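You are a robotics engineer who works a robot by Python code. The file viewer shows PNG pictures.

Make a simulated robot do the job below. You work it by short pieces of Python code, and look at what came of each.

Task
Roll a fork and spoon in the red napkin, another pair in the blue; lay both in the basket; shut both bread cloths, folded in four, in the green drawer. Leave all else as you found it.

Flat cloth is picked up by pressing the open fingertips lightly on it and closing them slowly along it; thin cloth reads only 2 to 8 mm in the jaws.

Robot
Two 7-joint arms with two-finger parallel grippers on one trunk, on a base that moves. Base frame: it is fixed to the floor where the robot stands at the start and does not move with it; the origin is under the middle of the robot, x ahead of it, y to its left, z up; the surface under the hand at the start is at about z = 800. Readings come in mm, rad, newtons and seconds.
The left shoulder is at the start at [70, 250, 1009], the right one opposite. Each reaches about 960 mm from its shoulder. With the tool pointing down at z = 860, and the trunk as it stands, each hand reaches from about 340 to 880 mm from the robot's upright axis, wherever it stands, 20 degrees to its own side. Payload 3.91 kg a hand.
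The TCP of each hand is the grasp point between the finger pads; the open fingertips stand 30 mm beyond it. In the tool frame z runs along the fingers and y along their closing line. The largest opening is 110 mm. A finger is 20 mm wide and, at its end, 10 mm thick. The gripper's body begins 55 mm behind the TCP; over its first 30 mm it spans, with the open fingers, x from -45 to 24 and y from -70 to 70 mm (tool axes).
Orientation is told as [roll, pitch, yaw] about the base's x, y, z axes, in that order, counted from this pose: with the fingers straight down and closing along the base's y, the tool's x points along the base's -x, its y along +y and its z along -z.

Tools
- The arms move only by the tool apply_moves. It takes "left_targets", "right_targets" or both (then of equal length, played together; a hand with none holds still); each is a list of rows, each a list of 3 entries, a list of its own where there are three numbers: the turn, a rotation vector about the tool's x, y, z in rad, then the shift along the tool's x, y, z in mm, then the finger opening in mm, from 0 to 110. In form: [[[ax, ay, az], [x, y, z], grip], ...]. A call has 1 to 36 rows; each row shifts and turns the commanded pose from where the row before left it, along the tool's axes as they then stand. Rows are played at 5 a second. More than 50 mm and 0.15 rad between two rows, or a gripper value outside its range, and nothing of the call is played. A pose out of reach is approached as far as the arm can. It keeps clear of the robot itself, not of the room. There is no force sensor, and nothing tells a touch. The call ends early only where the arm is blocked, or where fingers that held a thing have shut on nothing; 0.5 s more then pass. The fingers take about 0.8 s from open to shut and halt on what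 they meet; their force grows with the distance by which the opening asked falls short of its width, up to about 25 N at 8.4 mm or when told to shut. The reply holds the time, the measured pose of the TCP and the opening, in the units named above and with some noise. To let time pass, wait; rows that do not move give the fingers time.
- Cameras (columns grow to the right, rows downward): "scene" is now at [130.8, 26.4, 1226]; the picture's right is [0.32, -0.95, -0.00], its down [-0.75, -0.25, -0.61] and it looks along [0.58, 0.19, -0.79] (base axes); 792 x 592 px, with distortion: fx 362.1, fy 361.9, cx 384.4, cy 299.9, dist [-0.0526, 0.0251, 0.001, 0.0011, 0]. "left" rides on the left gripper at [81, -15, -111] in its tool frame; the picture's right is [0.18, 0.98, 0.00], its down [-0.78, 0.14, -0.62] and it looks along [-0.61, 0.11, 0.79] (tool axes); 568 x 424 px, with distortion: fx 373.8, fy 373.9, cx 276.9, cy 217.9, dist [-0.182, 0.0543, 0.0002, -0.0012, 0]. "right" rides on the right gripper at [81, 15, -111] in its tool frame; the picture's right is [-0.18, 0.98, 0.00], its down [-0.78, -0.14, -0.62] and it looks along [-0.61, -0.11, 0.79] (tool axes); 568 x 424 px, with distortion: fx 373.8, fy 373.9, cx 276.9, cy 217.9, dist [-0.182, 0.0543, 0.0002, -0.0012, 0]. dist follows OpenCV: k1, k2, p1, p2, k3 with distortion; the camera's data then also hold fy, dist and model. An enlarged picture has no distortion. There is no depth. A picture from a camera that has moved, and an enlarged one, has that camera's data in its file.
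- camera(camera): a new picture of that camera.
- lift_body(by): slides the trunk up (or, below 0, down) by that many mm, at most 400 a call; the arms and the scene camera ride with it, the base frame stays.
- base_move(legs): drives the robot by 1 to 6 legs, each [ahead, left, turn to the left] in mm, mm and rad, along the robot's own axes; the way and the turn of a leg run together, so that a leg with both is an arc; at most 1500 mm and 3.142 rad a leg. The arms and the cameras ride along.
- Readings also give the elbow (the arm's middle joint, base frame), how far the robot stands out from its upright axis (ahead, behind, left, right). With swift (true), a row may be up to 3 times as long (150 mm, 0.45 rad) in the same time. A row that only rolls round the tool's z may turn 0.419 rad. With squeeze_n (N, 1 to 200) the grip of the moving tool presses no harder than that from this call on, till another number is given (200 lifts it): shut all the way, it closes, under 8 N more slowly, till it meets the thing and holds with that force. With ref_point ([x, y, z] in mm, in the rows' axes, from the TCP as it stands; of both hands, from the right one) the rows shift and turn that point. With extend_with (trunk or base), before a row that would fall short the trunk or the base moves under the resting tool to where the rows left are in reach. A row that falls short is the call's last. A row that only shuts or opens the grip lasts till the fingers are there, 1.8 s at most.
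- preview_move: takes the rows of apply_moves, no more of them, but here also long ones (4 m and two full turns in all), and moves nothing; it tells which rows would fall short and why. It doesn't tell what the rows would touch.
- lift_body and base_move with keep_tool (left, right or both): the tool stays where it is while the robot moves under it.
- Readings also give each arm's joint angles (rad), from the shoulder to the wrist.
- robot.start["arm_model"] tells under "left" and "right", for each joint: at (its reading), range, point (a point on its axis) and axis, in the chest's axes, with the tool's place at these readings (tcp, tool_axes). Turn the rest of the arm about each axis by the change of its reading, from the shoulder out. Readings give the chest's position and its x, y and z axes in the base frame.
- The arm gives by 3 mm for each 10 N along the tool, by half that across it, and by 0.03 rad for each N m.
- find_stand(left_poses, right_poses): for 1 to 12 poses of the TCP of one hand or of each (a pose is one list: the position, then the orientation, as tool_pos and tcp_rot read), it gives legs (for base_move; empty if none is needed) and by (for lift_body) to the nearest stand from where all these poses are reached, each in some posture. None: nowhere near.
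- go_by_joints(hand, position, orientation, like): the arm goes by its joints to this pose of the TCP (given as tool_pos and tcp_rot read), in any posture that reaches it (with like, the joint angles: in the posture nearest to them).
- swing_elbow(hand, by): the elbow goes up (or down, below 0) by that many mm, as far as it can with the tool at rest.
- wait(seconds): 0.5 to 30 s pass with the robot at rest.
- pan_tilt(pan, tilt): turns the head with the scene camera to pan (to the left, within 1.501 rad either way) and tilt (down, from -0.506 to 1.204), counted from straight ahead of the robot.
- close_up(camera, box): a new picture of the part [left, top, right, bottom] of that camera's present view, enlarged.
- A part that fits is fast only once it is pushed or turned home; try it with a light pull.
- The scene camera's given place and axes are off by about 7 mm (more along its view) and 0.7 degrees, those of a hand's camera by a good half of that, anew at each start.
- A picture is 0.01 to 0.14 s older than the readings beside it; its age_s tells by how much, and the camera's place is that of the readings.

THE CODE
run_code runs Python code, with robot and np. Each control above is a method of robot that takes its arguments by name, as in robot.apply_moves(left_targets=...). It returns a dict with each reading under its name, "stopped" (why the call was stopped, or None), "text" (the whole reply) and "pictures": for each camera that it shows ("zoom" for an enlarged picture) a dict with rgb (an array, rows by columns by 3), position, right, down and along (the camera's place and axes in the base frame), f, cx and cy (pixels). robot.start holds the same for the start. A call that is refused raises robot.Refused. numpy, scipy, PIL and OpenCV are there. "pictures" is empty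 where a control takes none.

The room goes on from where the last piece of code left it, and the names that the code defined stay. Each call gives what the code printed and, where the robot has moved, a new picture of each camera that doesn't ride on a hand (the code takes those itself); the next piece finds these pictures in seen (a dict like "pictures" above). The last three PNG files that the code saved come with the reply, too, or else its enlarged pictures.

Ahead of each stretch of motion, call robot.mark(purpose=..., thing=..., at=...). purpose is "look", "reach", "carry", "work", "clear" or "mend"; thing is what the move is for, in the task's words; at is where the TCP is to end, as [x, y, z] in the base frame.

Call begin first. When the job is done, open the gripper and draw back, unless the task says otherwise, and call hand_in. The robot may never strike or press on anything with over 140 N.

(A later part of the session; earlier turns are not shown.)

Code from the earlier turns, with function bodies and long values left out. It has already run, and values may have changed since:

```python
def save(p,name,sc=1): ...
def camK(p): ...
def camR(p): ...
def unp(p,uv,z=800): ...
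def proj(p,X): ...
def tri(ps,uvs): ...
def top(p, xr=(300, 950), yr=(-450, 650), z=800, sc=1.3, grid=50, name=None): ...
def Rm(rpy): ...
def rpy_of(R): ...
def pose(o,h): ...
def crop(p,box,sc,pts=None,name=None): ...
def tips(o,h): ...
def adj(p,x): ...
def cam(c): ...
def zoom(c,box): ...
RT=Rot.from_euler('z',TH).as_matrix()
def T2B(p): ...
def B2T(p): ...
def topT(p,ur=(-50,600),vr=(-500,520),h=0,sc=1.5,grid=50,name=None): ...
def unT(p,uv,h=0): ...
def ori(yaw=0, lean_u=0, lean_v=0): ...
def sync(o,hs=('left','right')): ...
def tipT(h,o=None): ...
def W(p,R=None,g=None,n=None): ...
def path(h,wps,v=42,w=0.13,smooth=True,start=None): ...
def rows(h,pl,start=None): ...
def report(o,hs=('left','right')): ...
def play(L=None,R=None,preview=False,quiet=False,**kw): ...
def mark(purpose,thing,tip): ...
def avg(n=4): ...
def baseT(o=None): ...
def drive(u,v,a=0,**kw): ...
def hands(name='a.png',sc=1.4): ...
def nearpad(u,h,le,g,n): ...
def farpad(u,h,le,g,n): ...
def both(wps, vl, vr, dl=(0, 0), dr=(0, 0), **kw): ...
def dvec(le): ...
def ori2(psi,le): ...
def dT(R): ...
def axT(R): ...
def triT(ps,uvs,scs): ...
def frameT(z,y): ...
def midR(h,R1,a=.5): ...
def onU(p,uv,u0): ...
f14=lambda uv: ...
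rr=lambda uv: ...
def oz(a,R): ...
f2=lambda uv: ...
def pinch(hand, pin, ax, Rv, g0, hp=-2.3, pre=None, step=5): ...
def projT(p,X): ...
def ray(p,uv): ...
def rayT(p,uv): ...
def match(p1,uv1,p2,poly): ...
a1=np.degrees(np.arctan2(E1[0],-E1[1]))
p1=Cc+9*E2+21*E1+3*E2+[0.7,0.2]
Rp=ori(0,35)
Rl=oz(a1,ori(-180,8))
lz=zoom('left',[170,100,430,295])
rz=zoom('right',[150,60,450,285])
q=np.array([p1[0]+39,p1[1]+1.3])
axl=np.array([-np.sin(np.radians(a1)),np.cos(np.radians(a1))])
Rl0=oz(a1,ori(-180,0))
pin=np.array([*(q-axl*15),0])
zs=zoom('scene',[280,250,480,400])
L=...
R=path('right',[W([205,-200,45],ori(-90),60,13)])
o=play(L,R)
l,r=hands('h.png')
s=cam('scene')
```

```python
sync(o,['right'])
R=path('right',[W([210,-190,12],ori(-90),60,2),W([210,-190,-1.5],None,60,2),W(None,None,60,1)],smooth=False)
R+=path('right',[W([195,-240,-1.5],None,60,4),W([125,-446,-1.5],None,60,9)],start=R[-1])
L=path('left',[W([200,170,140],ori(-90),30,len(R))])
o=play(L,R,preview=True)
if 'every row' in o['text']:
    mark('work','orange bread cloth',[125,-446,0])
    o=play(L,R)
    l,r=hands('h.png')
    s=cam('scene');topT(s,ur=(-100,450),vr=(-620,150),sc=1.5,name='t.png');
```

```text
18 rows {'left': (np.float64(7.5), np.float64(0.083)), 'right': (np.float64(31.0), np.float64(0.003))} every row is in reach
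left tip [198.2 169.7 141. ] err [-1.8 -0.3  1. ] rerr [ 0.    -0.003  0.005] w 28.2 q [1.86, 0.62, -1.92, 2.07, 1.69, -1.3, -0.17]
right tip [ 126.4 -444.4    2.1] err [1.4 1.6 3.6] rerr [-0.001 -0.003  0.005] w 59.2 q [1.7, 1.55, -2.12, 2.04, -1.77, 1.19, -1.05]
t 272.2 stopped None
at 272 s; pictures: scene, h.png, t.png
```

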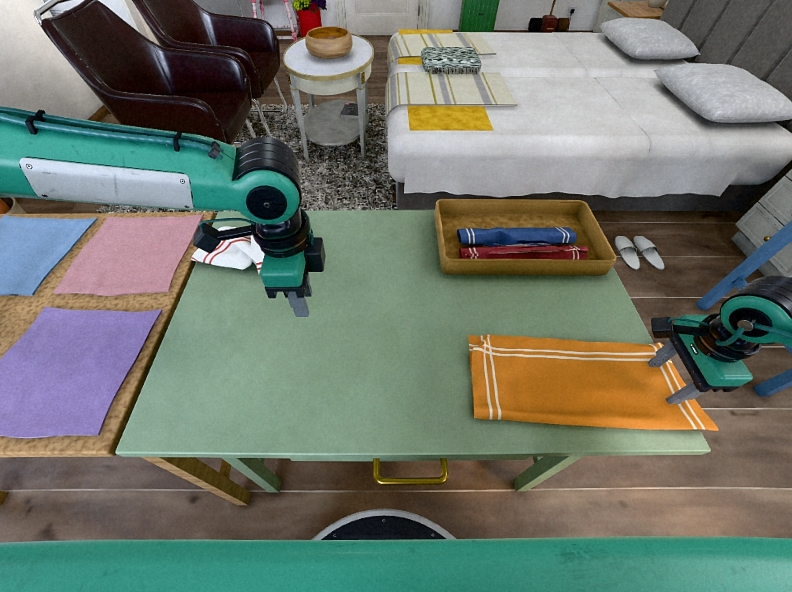

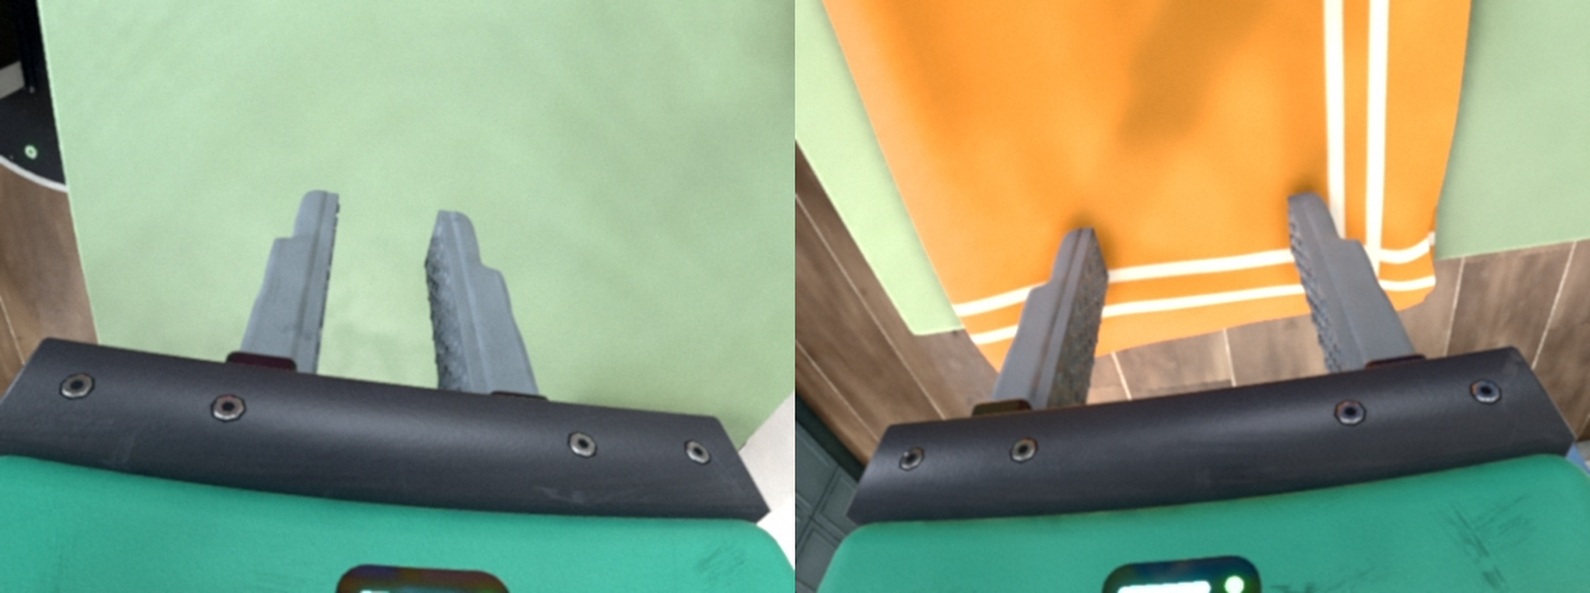

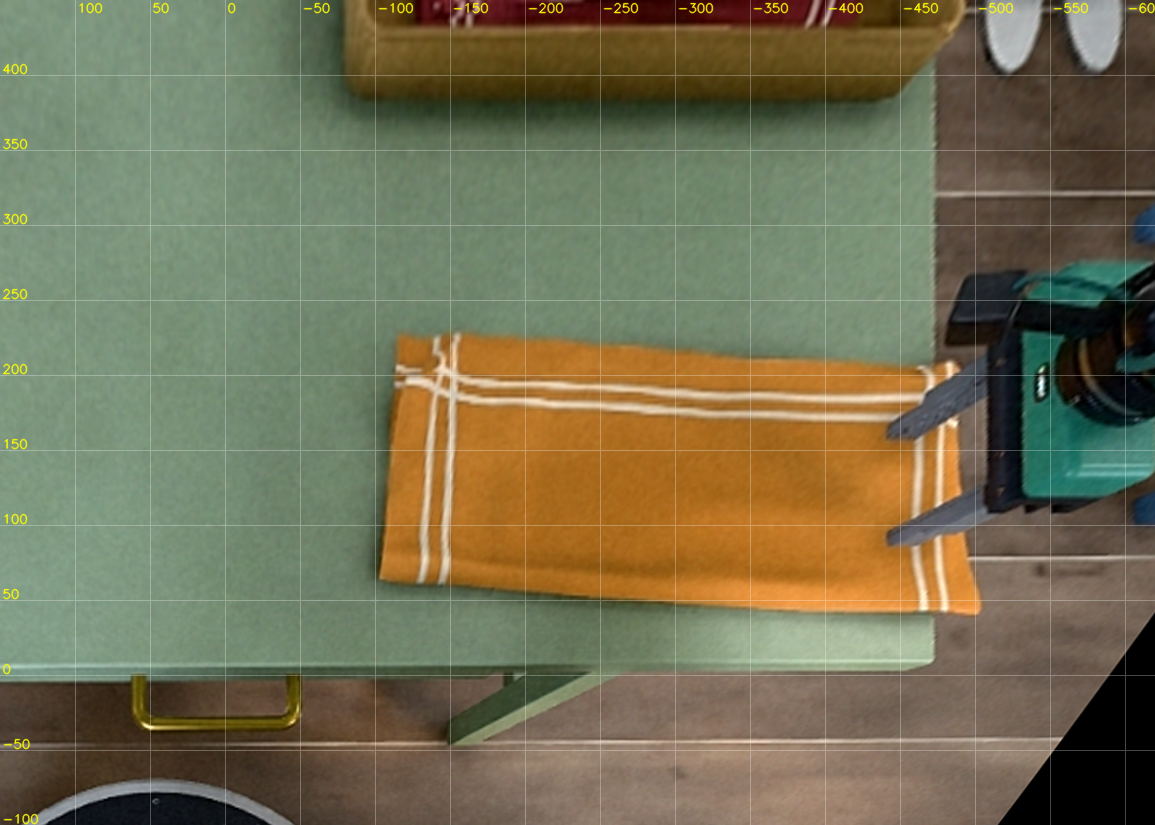

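```python
for uv in [(1445,259),(1585,242),(930,335)]: print('edge',unT(r,f14(rr(uv)),0).round(1))
rz=zoom('right',[330,130,500,257]);save(rz,'rz.png',2)
zs=zoom('scene',[620,320,760,440]);save(zs,'zs.png',1.5)
for uv in [(1428,302),(1300,316),(1200,335),(1460,100)]: print(uv,unT(r,f14(rr(uv)),2).round(1),unT(r,f14(rr(uv)),-6).round(1))
```

```text
edge [ 208.5 -467.4    0. ]
edge [ 261.2 -468.5    0. ]
edge [  22.4 -468.3    0. ]
(1428, 302) [ 203.5 -483.5    2. ] [ 207.3 -490.5   -6. ]
(1300, 316) [ 157.6 -481.5    2. ] [ 158.8 -488.4   -6. ]
(1200, 335) [ 122.  -483.9    2. ] [ 121.1 -490.9   -6. ]
(1460, 100) [ 206.3 -412.4    2. ] [ 210.3 -415.3   -6. ]
at 272 s; pictures: rz.png, zs.png
```

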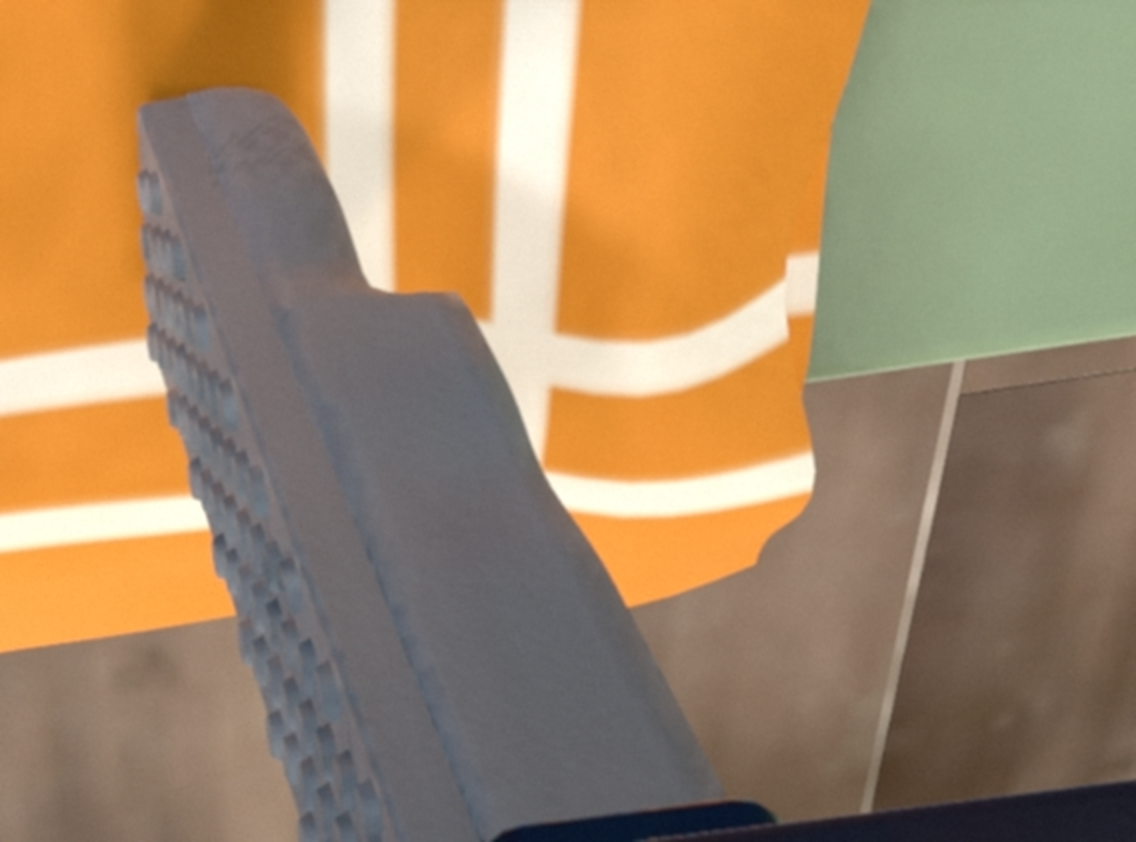

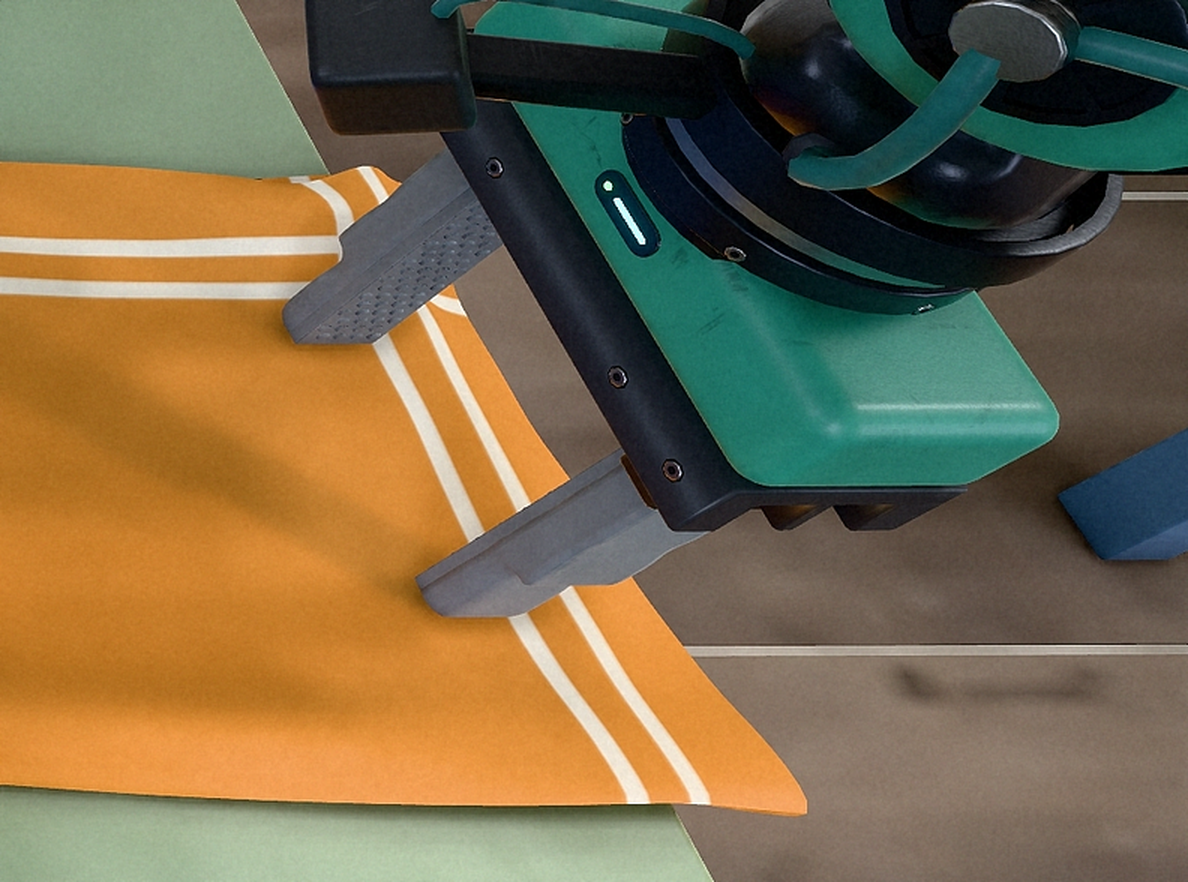

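```python
Rg=oz(12,ori(0,0,68));print(np.round(RT.T@Rg,2))
R=path('right',[W([127,-450,25],None,58,2),W([175,-520,55],midR('right',Rg,.55),50,8),W([205,-540,10],Rg,46,7)])
o=play(None,R,preview=True)
if 'every row' in o['text']:
    mark('reach','orange bread cloth',[205,-540,10])
    o=play(None,R)
    r=cam('right');rz=zoom('right',[130,60,430,285]);save(rz,'rz.png',2)
    zs=zoom('scene',[620,310,760,440]);save(zs,'zs.png',1.5)
```

```text
[[-0.98 -0.08 -0.19]
 [-0.21  0.37  0.91]
 [ 0.    0.93 -0.37]]
17 rows {'right': (np.float64(15.7), np.float64(0.141))} right hand would fall short: row 14, 15, 16, 17 (row 14: joint 6, 7 at its end (1 is at the shoulder); short by 13.0 mm and 0.14 rad; another posture of the arm reaches the last pose; with extend_with the robot looks for a place from which the rows are in reach)
at 272 s; pictures: scene
```

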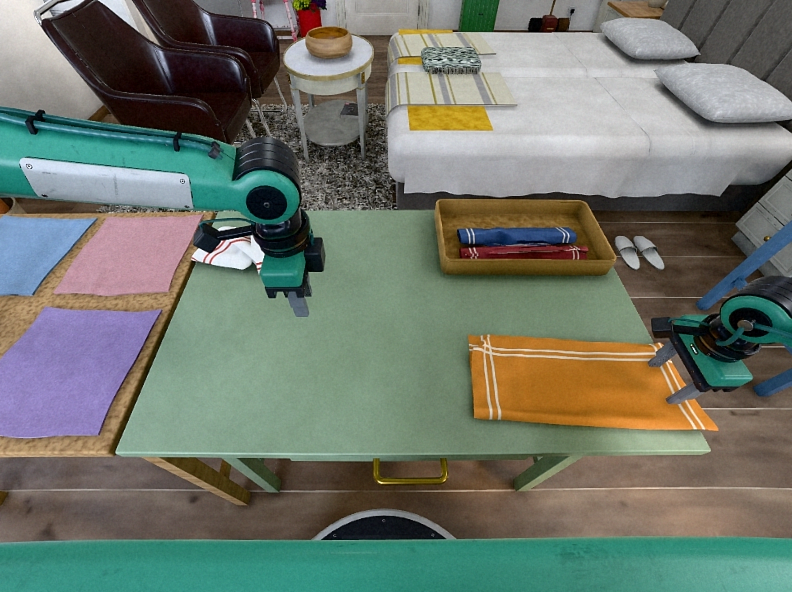

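```python
for yaw,le,a in [(0,55,0),(-180,68,12),(-180,60,10),(-180,55,0),(0,60,-10)]:
    Rg=oz(a,ori(yaw,0,le))
    R=path('right',[W([127,-450,25],None,58,2),W([175,-515,55],midR('right',Rg,.55),50,8),W([205,-525,15],Rg,46,7),W([200,-478,-8],Rg,46,3)])
    print(yaw,le,a,end=' ');o=play(None,R,preview=True)
```

```text
0 55 0 20 rows {'right': (np.float64(23.1), np.float64(0.123))} right hand would fall short: row 15, 16, 17 (row 15: joint 7 at its end (1 is at the shoulder); short by 9.0 mm and 0.105 rad; another posture of the arm reaches the last pose; with extend_with the robot looks for a place from which the rows are in reach)
-180 68 12 20 rows {'right': (np.float64(23.1), np.float64(0.12))} every row is in reach
-180 60 10 20 rows {'right': (np.float64(23.1), np.float64(0.116))} every row is in reach
-180 55 0 20 rows {'right': (np.float64(23.1), np.float64(0.123))} every row is in reach
0 60 -10 20 rows {'right': (np.float64(23.1), np.float64(0.116))} right hand would fall short: row 13, 14, 15, 16, 17, 19 (row 13: joint 3, 7 at its end (1 is at the shoulder); short by 6.0 mm and 0.052 rad; another posture of the arm reaches the last pose; with extend_with the robot looks for a place from which the rows are in reach)
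at 272 s; pictures: scene
```

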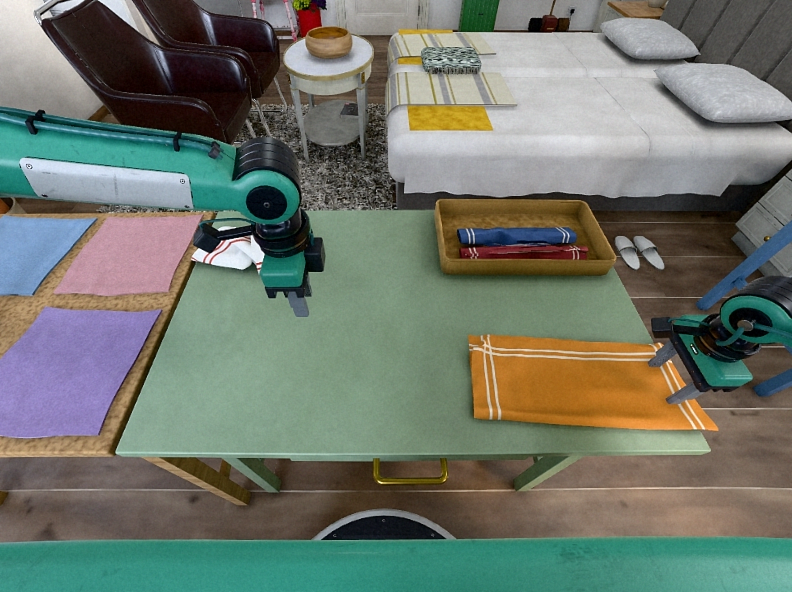

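```python
Rg=oz(10,ori(-180,0,68))
R=path('right',[W([127,-450,25],None,58,2),W([175,-520,55],midR('right',Rg,.55),50,8),W([205,-535,10],Rg,46,7)])
R2=R+path('right',[W([200,-478,-8],Rg,46,3),W([200,-400,250],ori(-200,10,30),0),W([170,-130,400],ori(-270,20,10),0),W([230,-130,200],ori(-270,0,10),0),W([50,-130,20],ori(-270,0,10),0)],start=R[-1])
o=play(None,R2,preview=True)
o=play(None,R,preview=True)
if 'every row' in o['text']:
    mark('reach','orange bread cloth',[205,-535,10])
    o=play(None,R)
    r=cam('right');rz=zoom('right',[130,60,430,285]);save(rz,'rz.png',2)
    zs=zoom('scene',[620,310,760,440]);save(zs,'zs.png',1.5)
```

```text
49 rows {'right': (np.float64(47.2), np.float64(0.122))} every row is in reach
17 rows {'right': (np.float64(16.3), np.float64(0.121))} every row is in reach
right tip [ 206.2 -535.2   12.8] err [ 1.2 -0.2  2.8] rerr [-0.007 -0.002  0.005] w 47.0 q [1.19, 1.06, -1.98, 0.58, -0.22, 1.93, -0.86]
t 276.8 stopped None
at 277 s; pictures: scene, rz.png, zs.png
```

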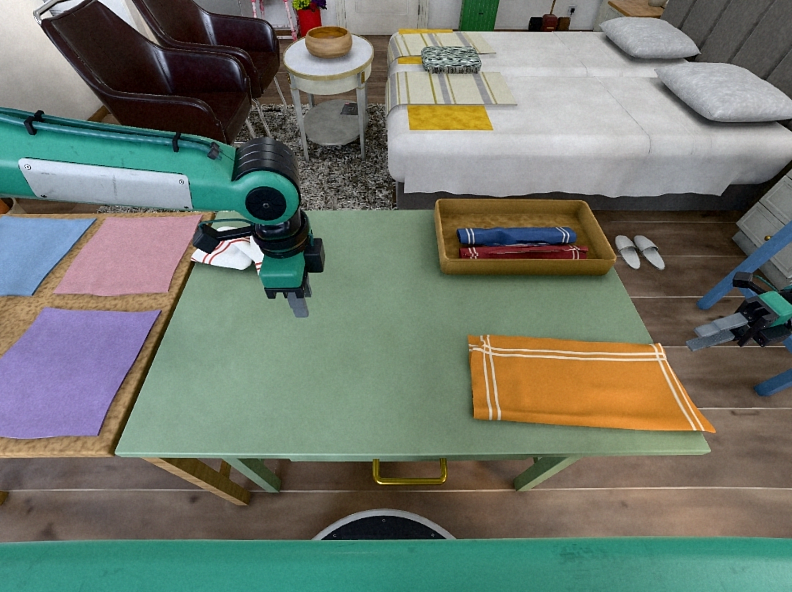

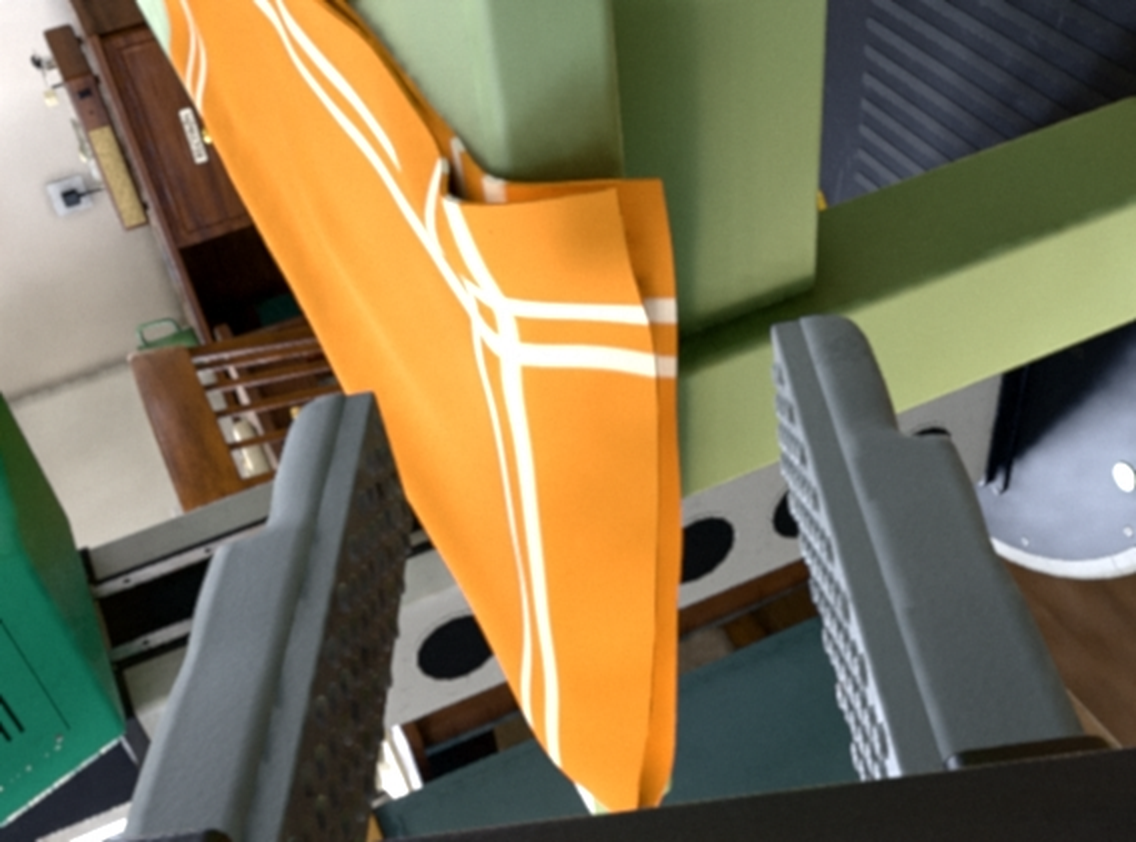

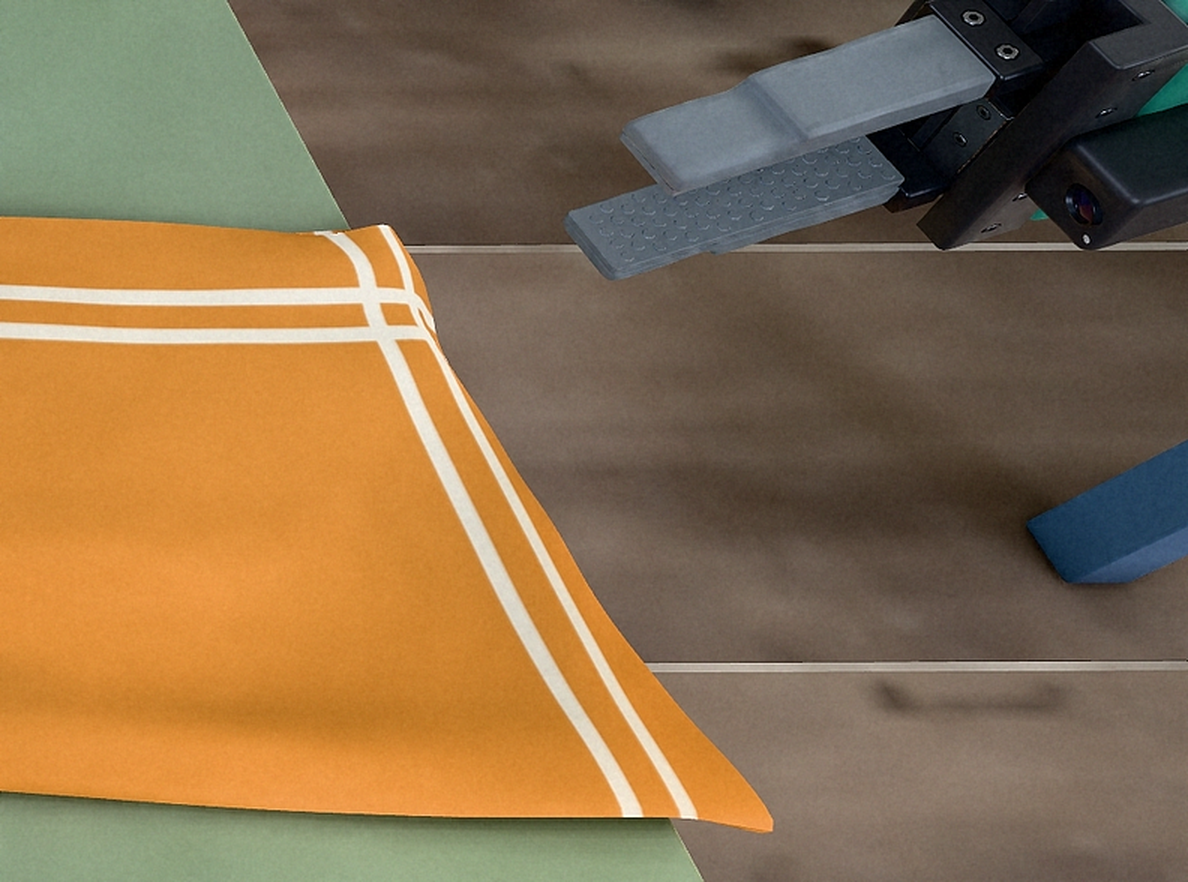

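```python
def onU(p,uv,u0):
    c,d=rayT(p,uv);return (c+d*(u0-c[0])/d[0]).round(1)
def onV(p,uv,v0):
    c,d=rayT(p,uv);return (c+d*(v0-c[1])/d[1]).round(1)
print('cam',B2T(rz['position']))
print('table edge',unT(rz,f2((497,100)),0),onV(rz,f2((617,100)),-468))
for u0 in (205,208,211):
    print(u0,[onU(rz,f2(uv),u0).tolist() for uv in [(457,140),(493,188),(662,180),(616,189),(452,203)]])
print('stripe',onU(rz,f2((676,310)),186),onU(rz,f2((678,366)),175))
```

```text
cam [ 311.12603996 -651.90404281   54.17447459]
table edge [ 223.71397644 -483.99071517    0.        ] [ 209.3 -468.   -25. ]
205 [[205.0, -456.7, -1.0], [205.0, -474.0, -0.4], [205.0, -486.9, -23.2], [205.0, -485.2, -16.3], [205.0, -474.5, 6.6]]
208 [[208.0, -462.2, 0.6], [208.0, -479.1, 1.1], [208.0, -491.5, -21.0], [208.0, -489.9, -14.3], [208.0, -479.5, 7.9]]
211 [[211.0, -467.7, 2.1], [211.0, -484.1, 2.6], [211.0, -496.2, -18.8], [211.0, -494.6, -12.3], [211.0, -484.5, 9.3]]
stripe [ 186.  -493.5  -21.3] [ 175.  -493.6  -21.1]
at 277 s; pictures: none, as the robot has not moved
```

```python
yT=(RT.T@Rg)[:,1];up=yT*np.sign(yT[2]);print(up)
bias=np.array([1.2,-0.2,2.5])
def lowtip(v,h,g,n,u=193): return W(np.array([u,v,h])+up*g/2-bias,Rg,g,n)
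R=path('right',[lowtip(-505,-30,50,3,199),lowtip(-475,-33,50,3),lowtip(-475,-33,50,1)],smooth=False)
Rc=path('right',[lowtip(-475.5,-25,41,1),lowtip(-478,-16,31,1),lowtip(-480.5,-7,21,1),lowtip(-481.5,1,12,1),lowtip(-481.5,6,0,1),lowtip(-481.5,6,0,2)],smooth=False,start=R[-1])
o=play(None,R+Rc,preview=True)
if 'every row' in o['text']:
    mark('reach','orange bread cloth',[193,-481,6])
    o=play(None,R)
    rz=zoom('right',[130,60,430,285]);save(rz,'rz.png',2)
```

```text
[-0.06504975  0.36891548  0.92718385]
14 rows {'right': (np.float64(14.9), np.float64(0.0))} every row is in reach
right tip [ 191.  -465.4  -10.2] err [0.9 0.2 2.1] rerr [-0.006  0.001  0.005] w 50.2 q [1.25, 1.16, -2.03, 0.96, -0.22, 1.66, -0.81]
t 278.4 stopped None
at 278 s; pictures: scene, rz.png
```

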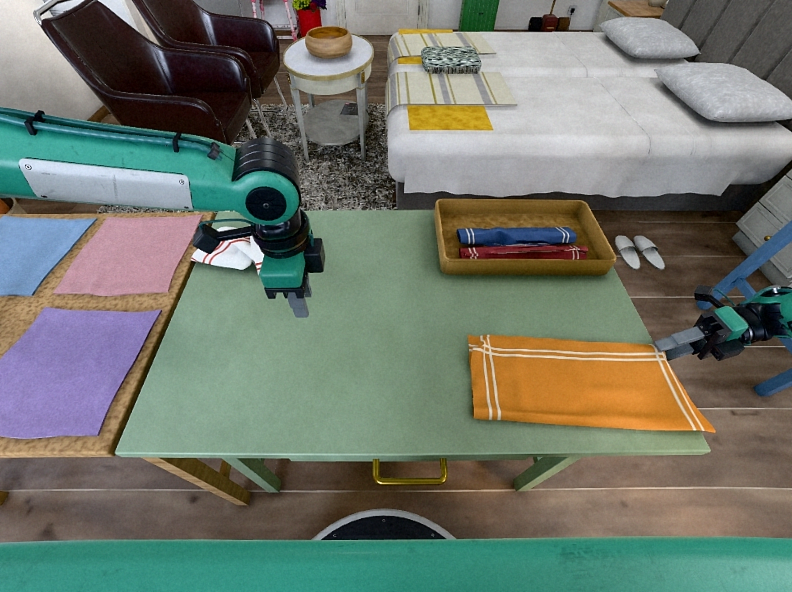

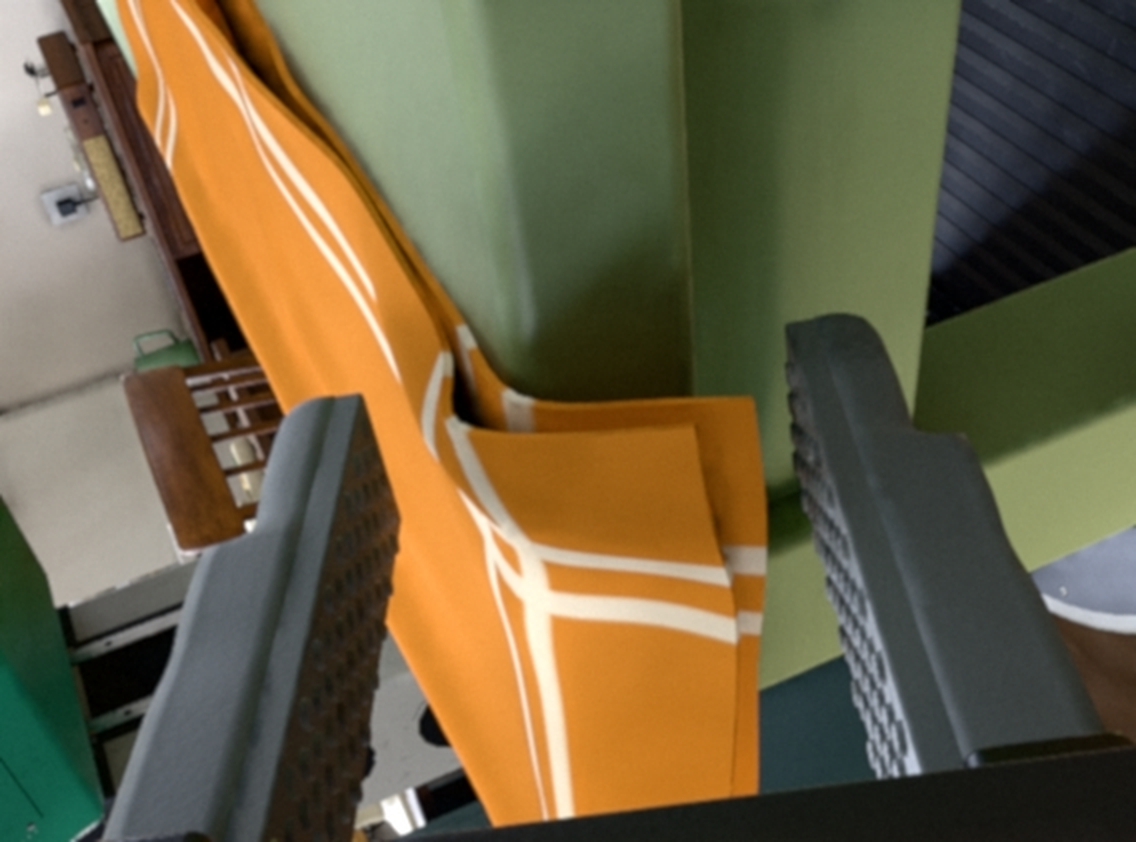

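```python
o=play(None,Rc)
R=path('right',[W([192,-470,70],oz(5,ori(-180,0,55)),0,4)])
mark('carry','orange bread cloth',[192,-470,70])
o=play(None,R)
r=cam('right');save(r,'r.png',2)
zs=zoom('scene',[600,280,780,440]);save(zs,'zs.png',1.5)
```

```text
right tip [ 193.  -480.9    5.7] err [1.2 0.4 2.2] rerr [-0.001 -0.004  0.005] w 11.2 q [1.26, 1.17, -2.02, 0.92, -0.23, 1.71, -0.81]
t 280.0 stopped None
right tip [ 193.  -469.3   72.2] err [1.  0.7 2.2] rerr [-0.    -0.007  0.005] w 11.2 q [1.52, 1.4, -1.97, 1.31, -0.52, 1.47, -0.48]
t 281.3 stopped None
at 282 s; pictures: scene, r.png, zs.png
```

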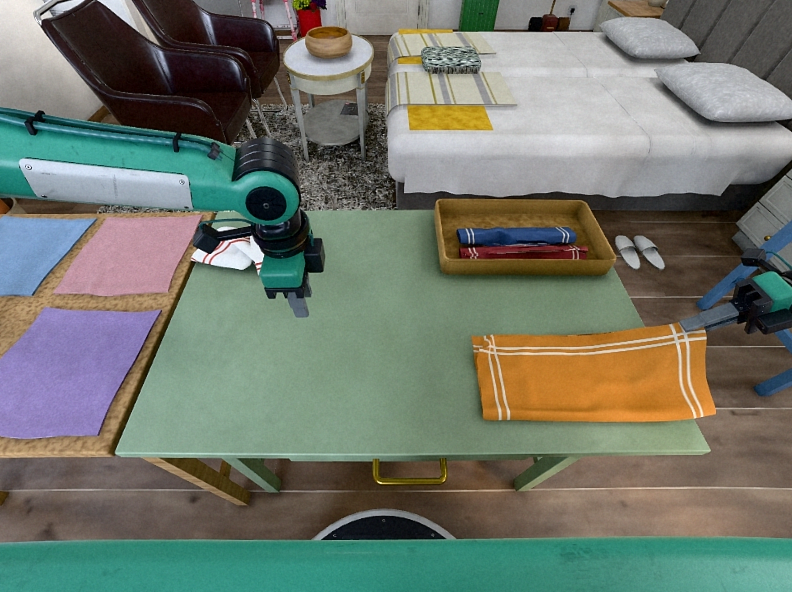

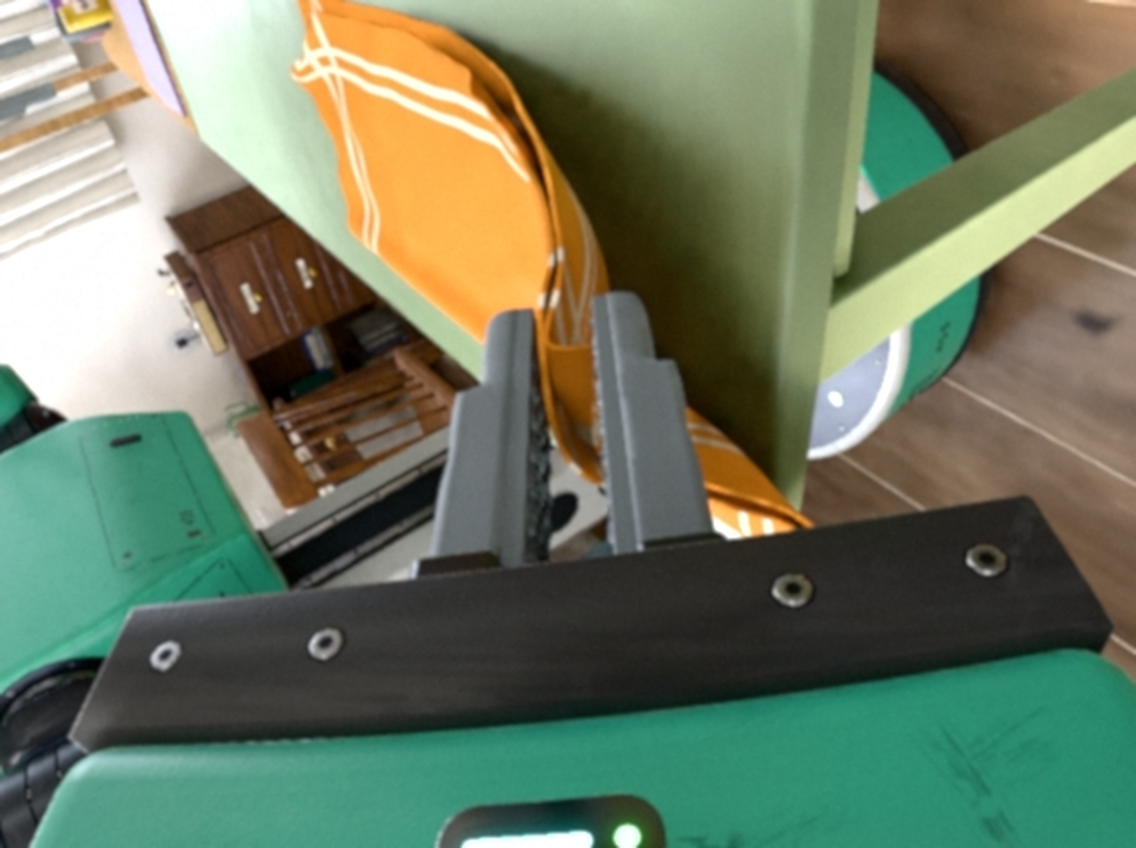

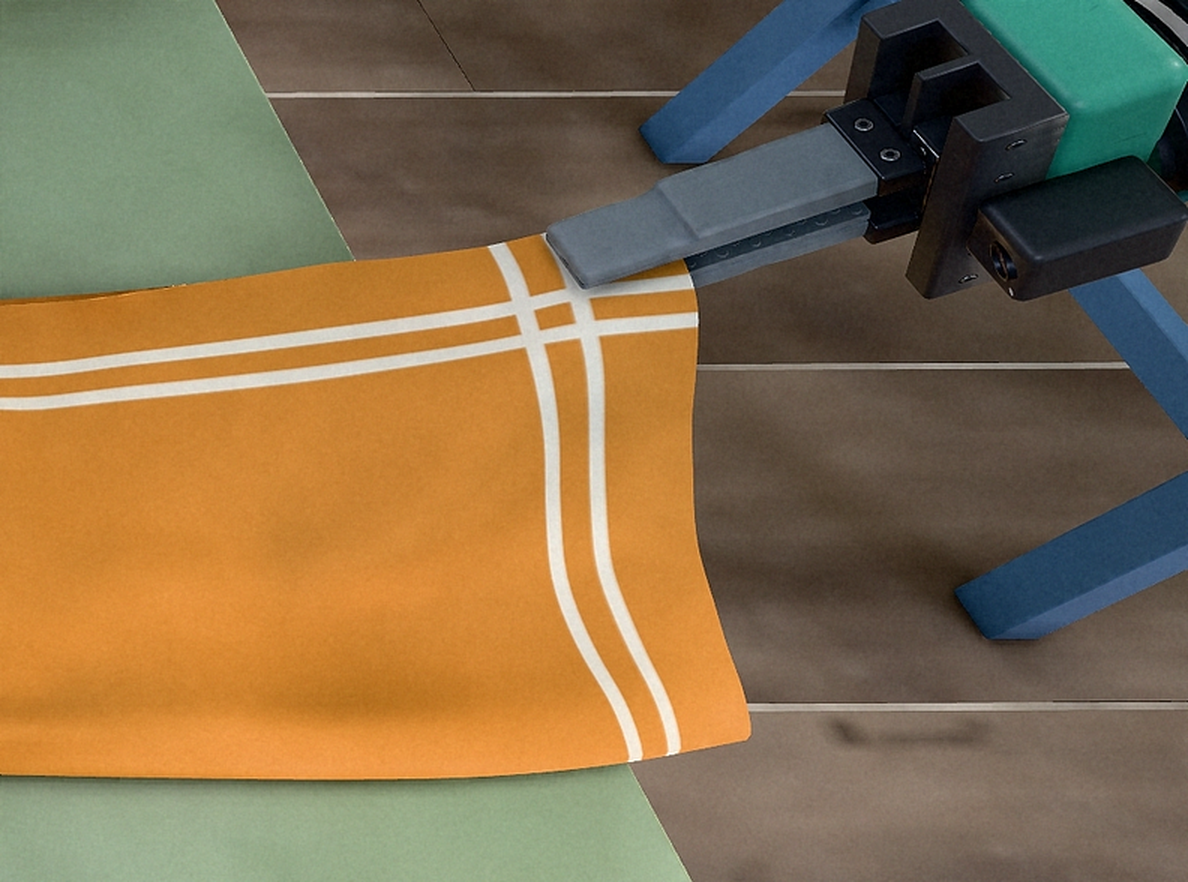

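```python
rz=zoom('right',[225,130,365,250]);save(rz,'rz.png',2)
o=robot.camera(camera='right');print(o['right_width'] if 'right_width' in o else o['text'])
```

```text
taken
at 284 s; pictures: rz.png
```

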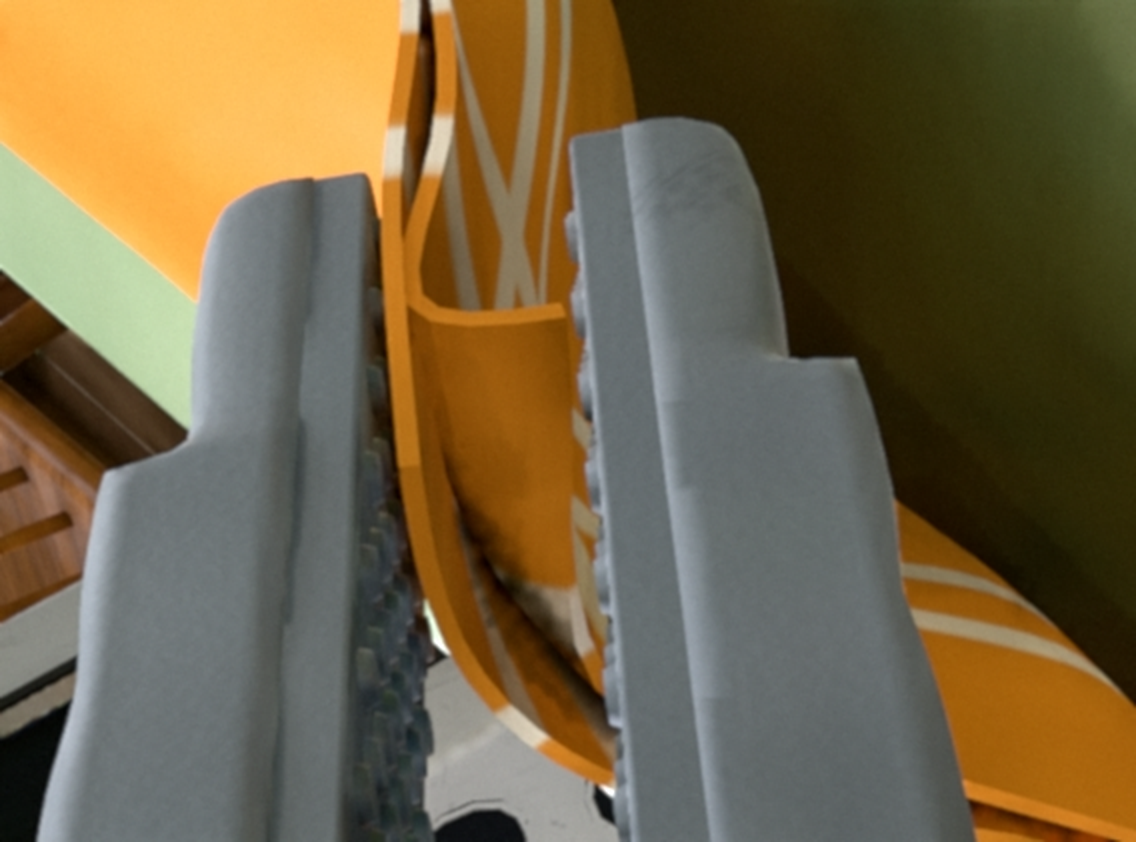

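```python
for w in (40,50,60,70,80,100):
    a=onV(r,f2((365,552)),49-w);b=onV(r,f2((355,480)),49+w);print(w,a,b)
print('chest low front',[onV(r,f2(uv),49-w).tolist() for uv,w in [((290,592),100),((290,592),130),((190,415),0)]])
s=cam('scene');zh=zoom('scene',[340,430,480,535]);save(zh,'zh.png',1.5)
```

```text
40 [-328.3    9.    72.7] [-297.7   89.    38.7]
50 [-317.9   -1.    73.8] [-306.4   99.    37.1]
60 [-307.5  -11.    75. ] [-315.1  109.    35.6]
70 [-297.1  -21.    76.2] [-323.8  119.    34.1]
80 [-286.7  -31.    77.4] [-332.5  129.    32.5]
100 [-265.9  -51.    79.7] [-349.9  149.    29.4]
chest low front [[-262.0, -51.0, 162.1], [-231.0, -81.0, 161.0], [-96.7, 49.0, 162.9]]
at 284 s; pictures: zh.png
```

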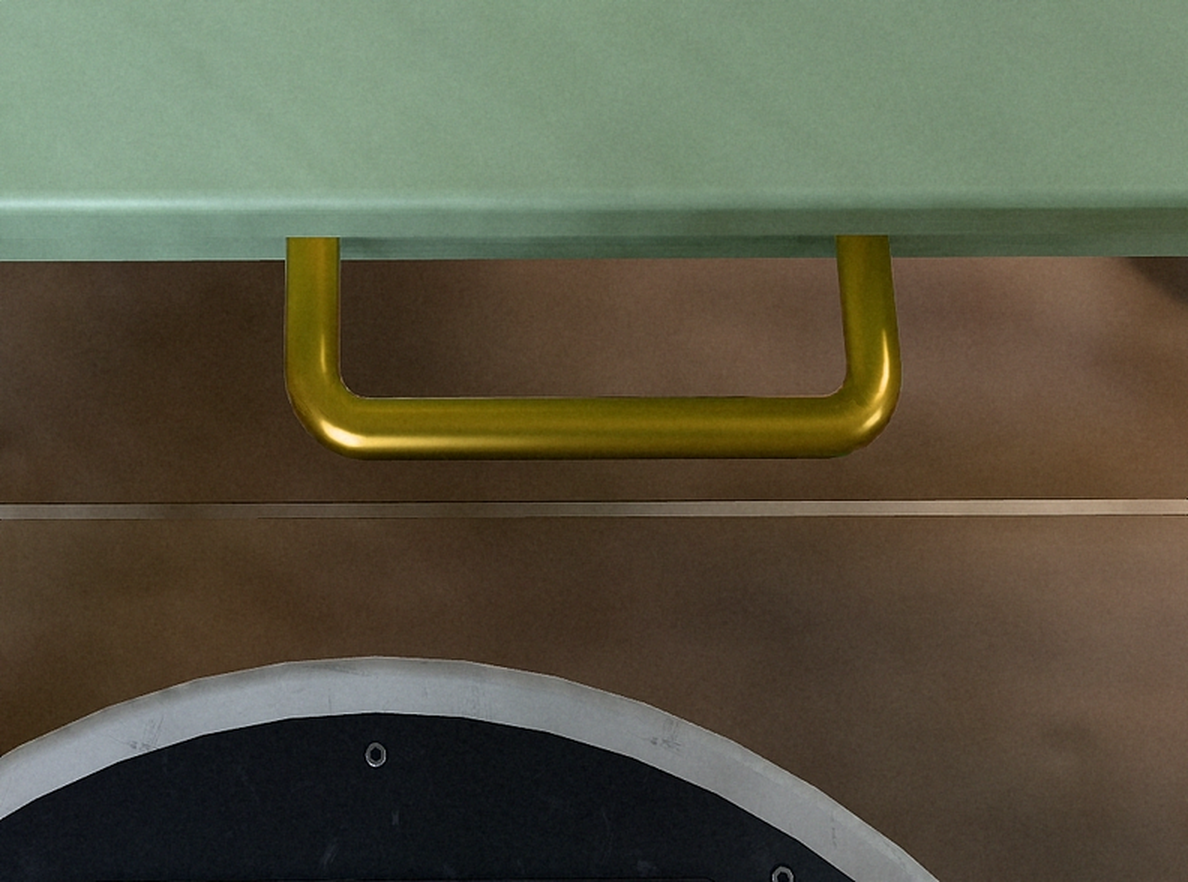

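```python
R=path('right',[W([195,-390,230],ori(-182,0,25),0,6),W([190,-300,360],ori(-195,0,8),0,5)])
L=path('left',[W([238,70,100],ori(-90),36,11)])
o=play(L,R,preview=True)
if 'every row' in o['text']:
    mark('carry','orange bread cloth',[190,-300,360])
    o=play(L,R)
    r=cam('right');save(r,'r.png',2)
```

```text
11 rows {'left': (np.float64(10.4), np.float64(0.0)), 'right': (np.float64(33.8), np.float64(0.089))} every row is in reach
left tip [237.3  69.4 100.8] err [-0.7 -0.6  0.8] rerr [0.003 0.    0.002] w 34.2 q [1.75, 0.34, -1.9, 1.82, 1.67, -1.27, -0.13]
right tip [ 189.7 -298.1  362.3] err [-0.3  1.9  2.3] rerr [-0.003 -0.001 -0.001] w 10.6 q [2.16, 1.19, -1.68, 1.94, -1.11, 1.79, 1.09]
t 286.9 stopped None
at 287 s; pictures: scene, r.png
```

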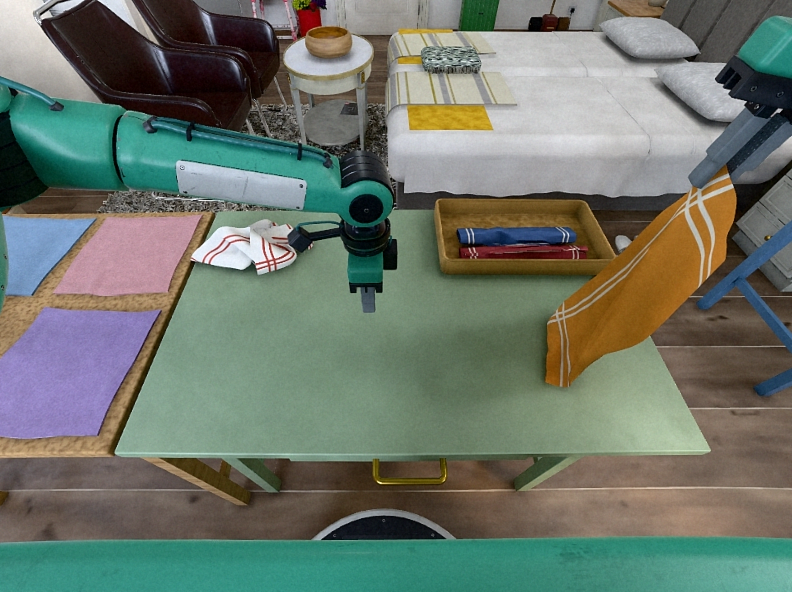

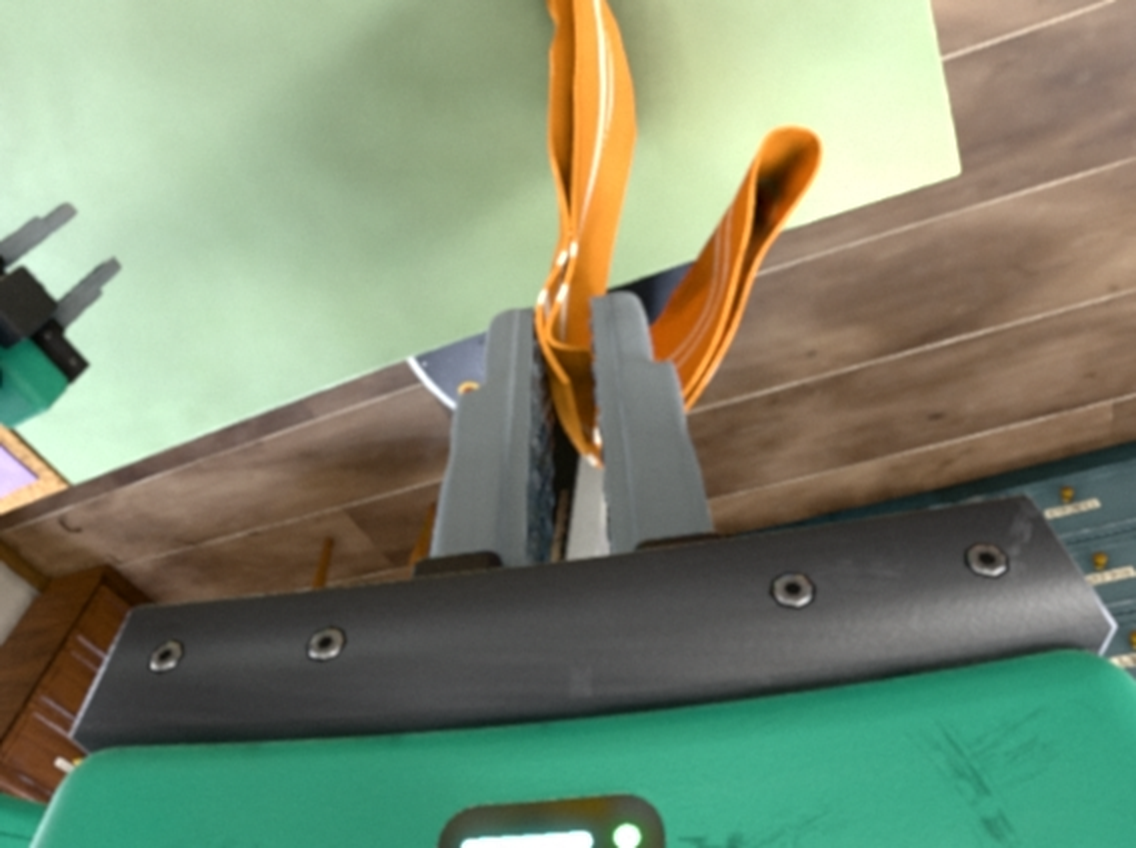

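```python
for uv in [(780,525),(950,485),(1130,441),(330,540),(432,505),(110,565)]: print(uv,unT(r,f2(uv),-800).round(0))
```

```text
(780, 525) [-1152.  -119.  -800.]
(950, 485) [-1149.  -538.  -800.]
(1130, 441) [-1149.  -958.  -800.]
(330, 540) [-839. 1085. -800.]
(432, 505) [-806.  707. -800.]
(110, 565) [-717. 2003. -800.]
at 287 s; pictures: none, as the robot has not moved
```

```python
R=path('right',[W([185,-190,455],ori(-265,20,8),0,11)])
o=play(None,R,preview=True)
if 'every row' in o['text']:
    mark('carry','orange bread cloth',[185,-190,455])
    o=play(None,R)
    mark('reach','green drawer',[-43,20,100])
    o=drive(-555,0)
    s=cam('scene');save(s,'s.png',1.5)
    l,r=hands('h.png')
```

```text
11 rows {'right': (np.float64(13.5), np.float64(0.111))} every row is in reach
right tip [ 183.6 -187.   456.1] err [-1.4  3.   1.1] rerr [-0.002 -0.004  0.006] w 3.2 q [2.42, 1.0, -1.7, 2.06, -1.13, 1.59, 2.55]
t 292.4 stopped None
leg [-2.76198e+02 -4.83390e+01 -4.00000e-03] -> [-5.56281e+02  2.75500e+00 -2.00000e-03] None
left tip [-39.6  18.4 100.2] err [0. 0. 0.] rerr [0. 0. 0.] w 34.2 q [1.75, 0.34, -1.91, 1.82, 1.67, -1.27, -0.13]
right tip [ -94.2 -237.5  455.3] err [0. 0. 0.] rerr [0. 0. 0.] w 3.2 q [2.42, 1.0, -1.7, 2.06, -1.13, 1.58, 2.55]
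t 295.1 stopped None
at 296 s; pictures: scene, s.png, h.png
```

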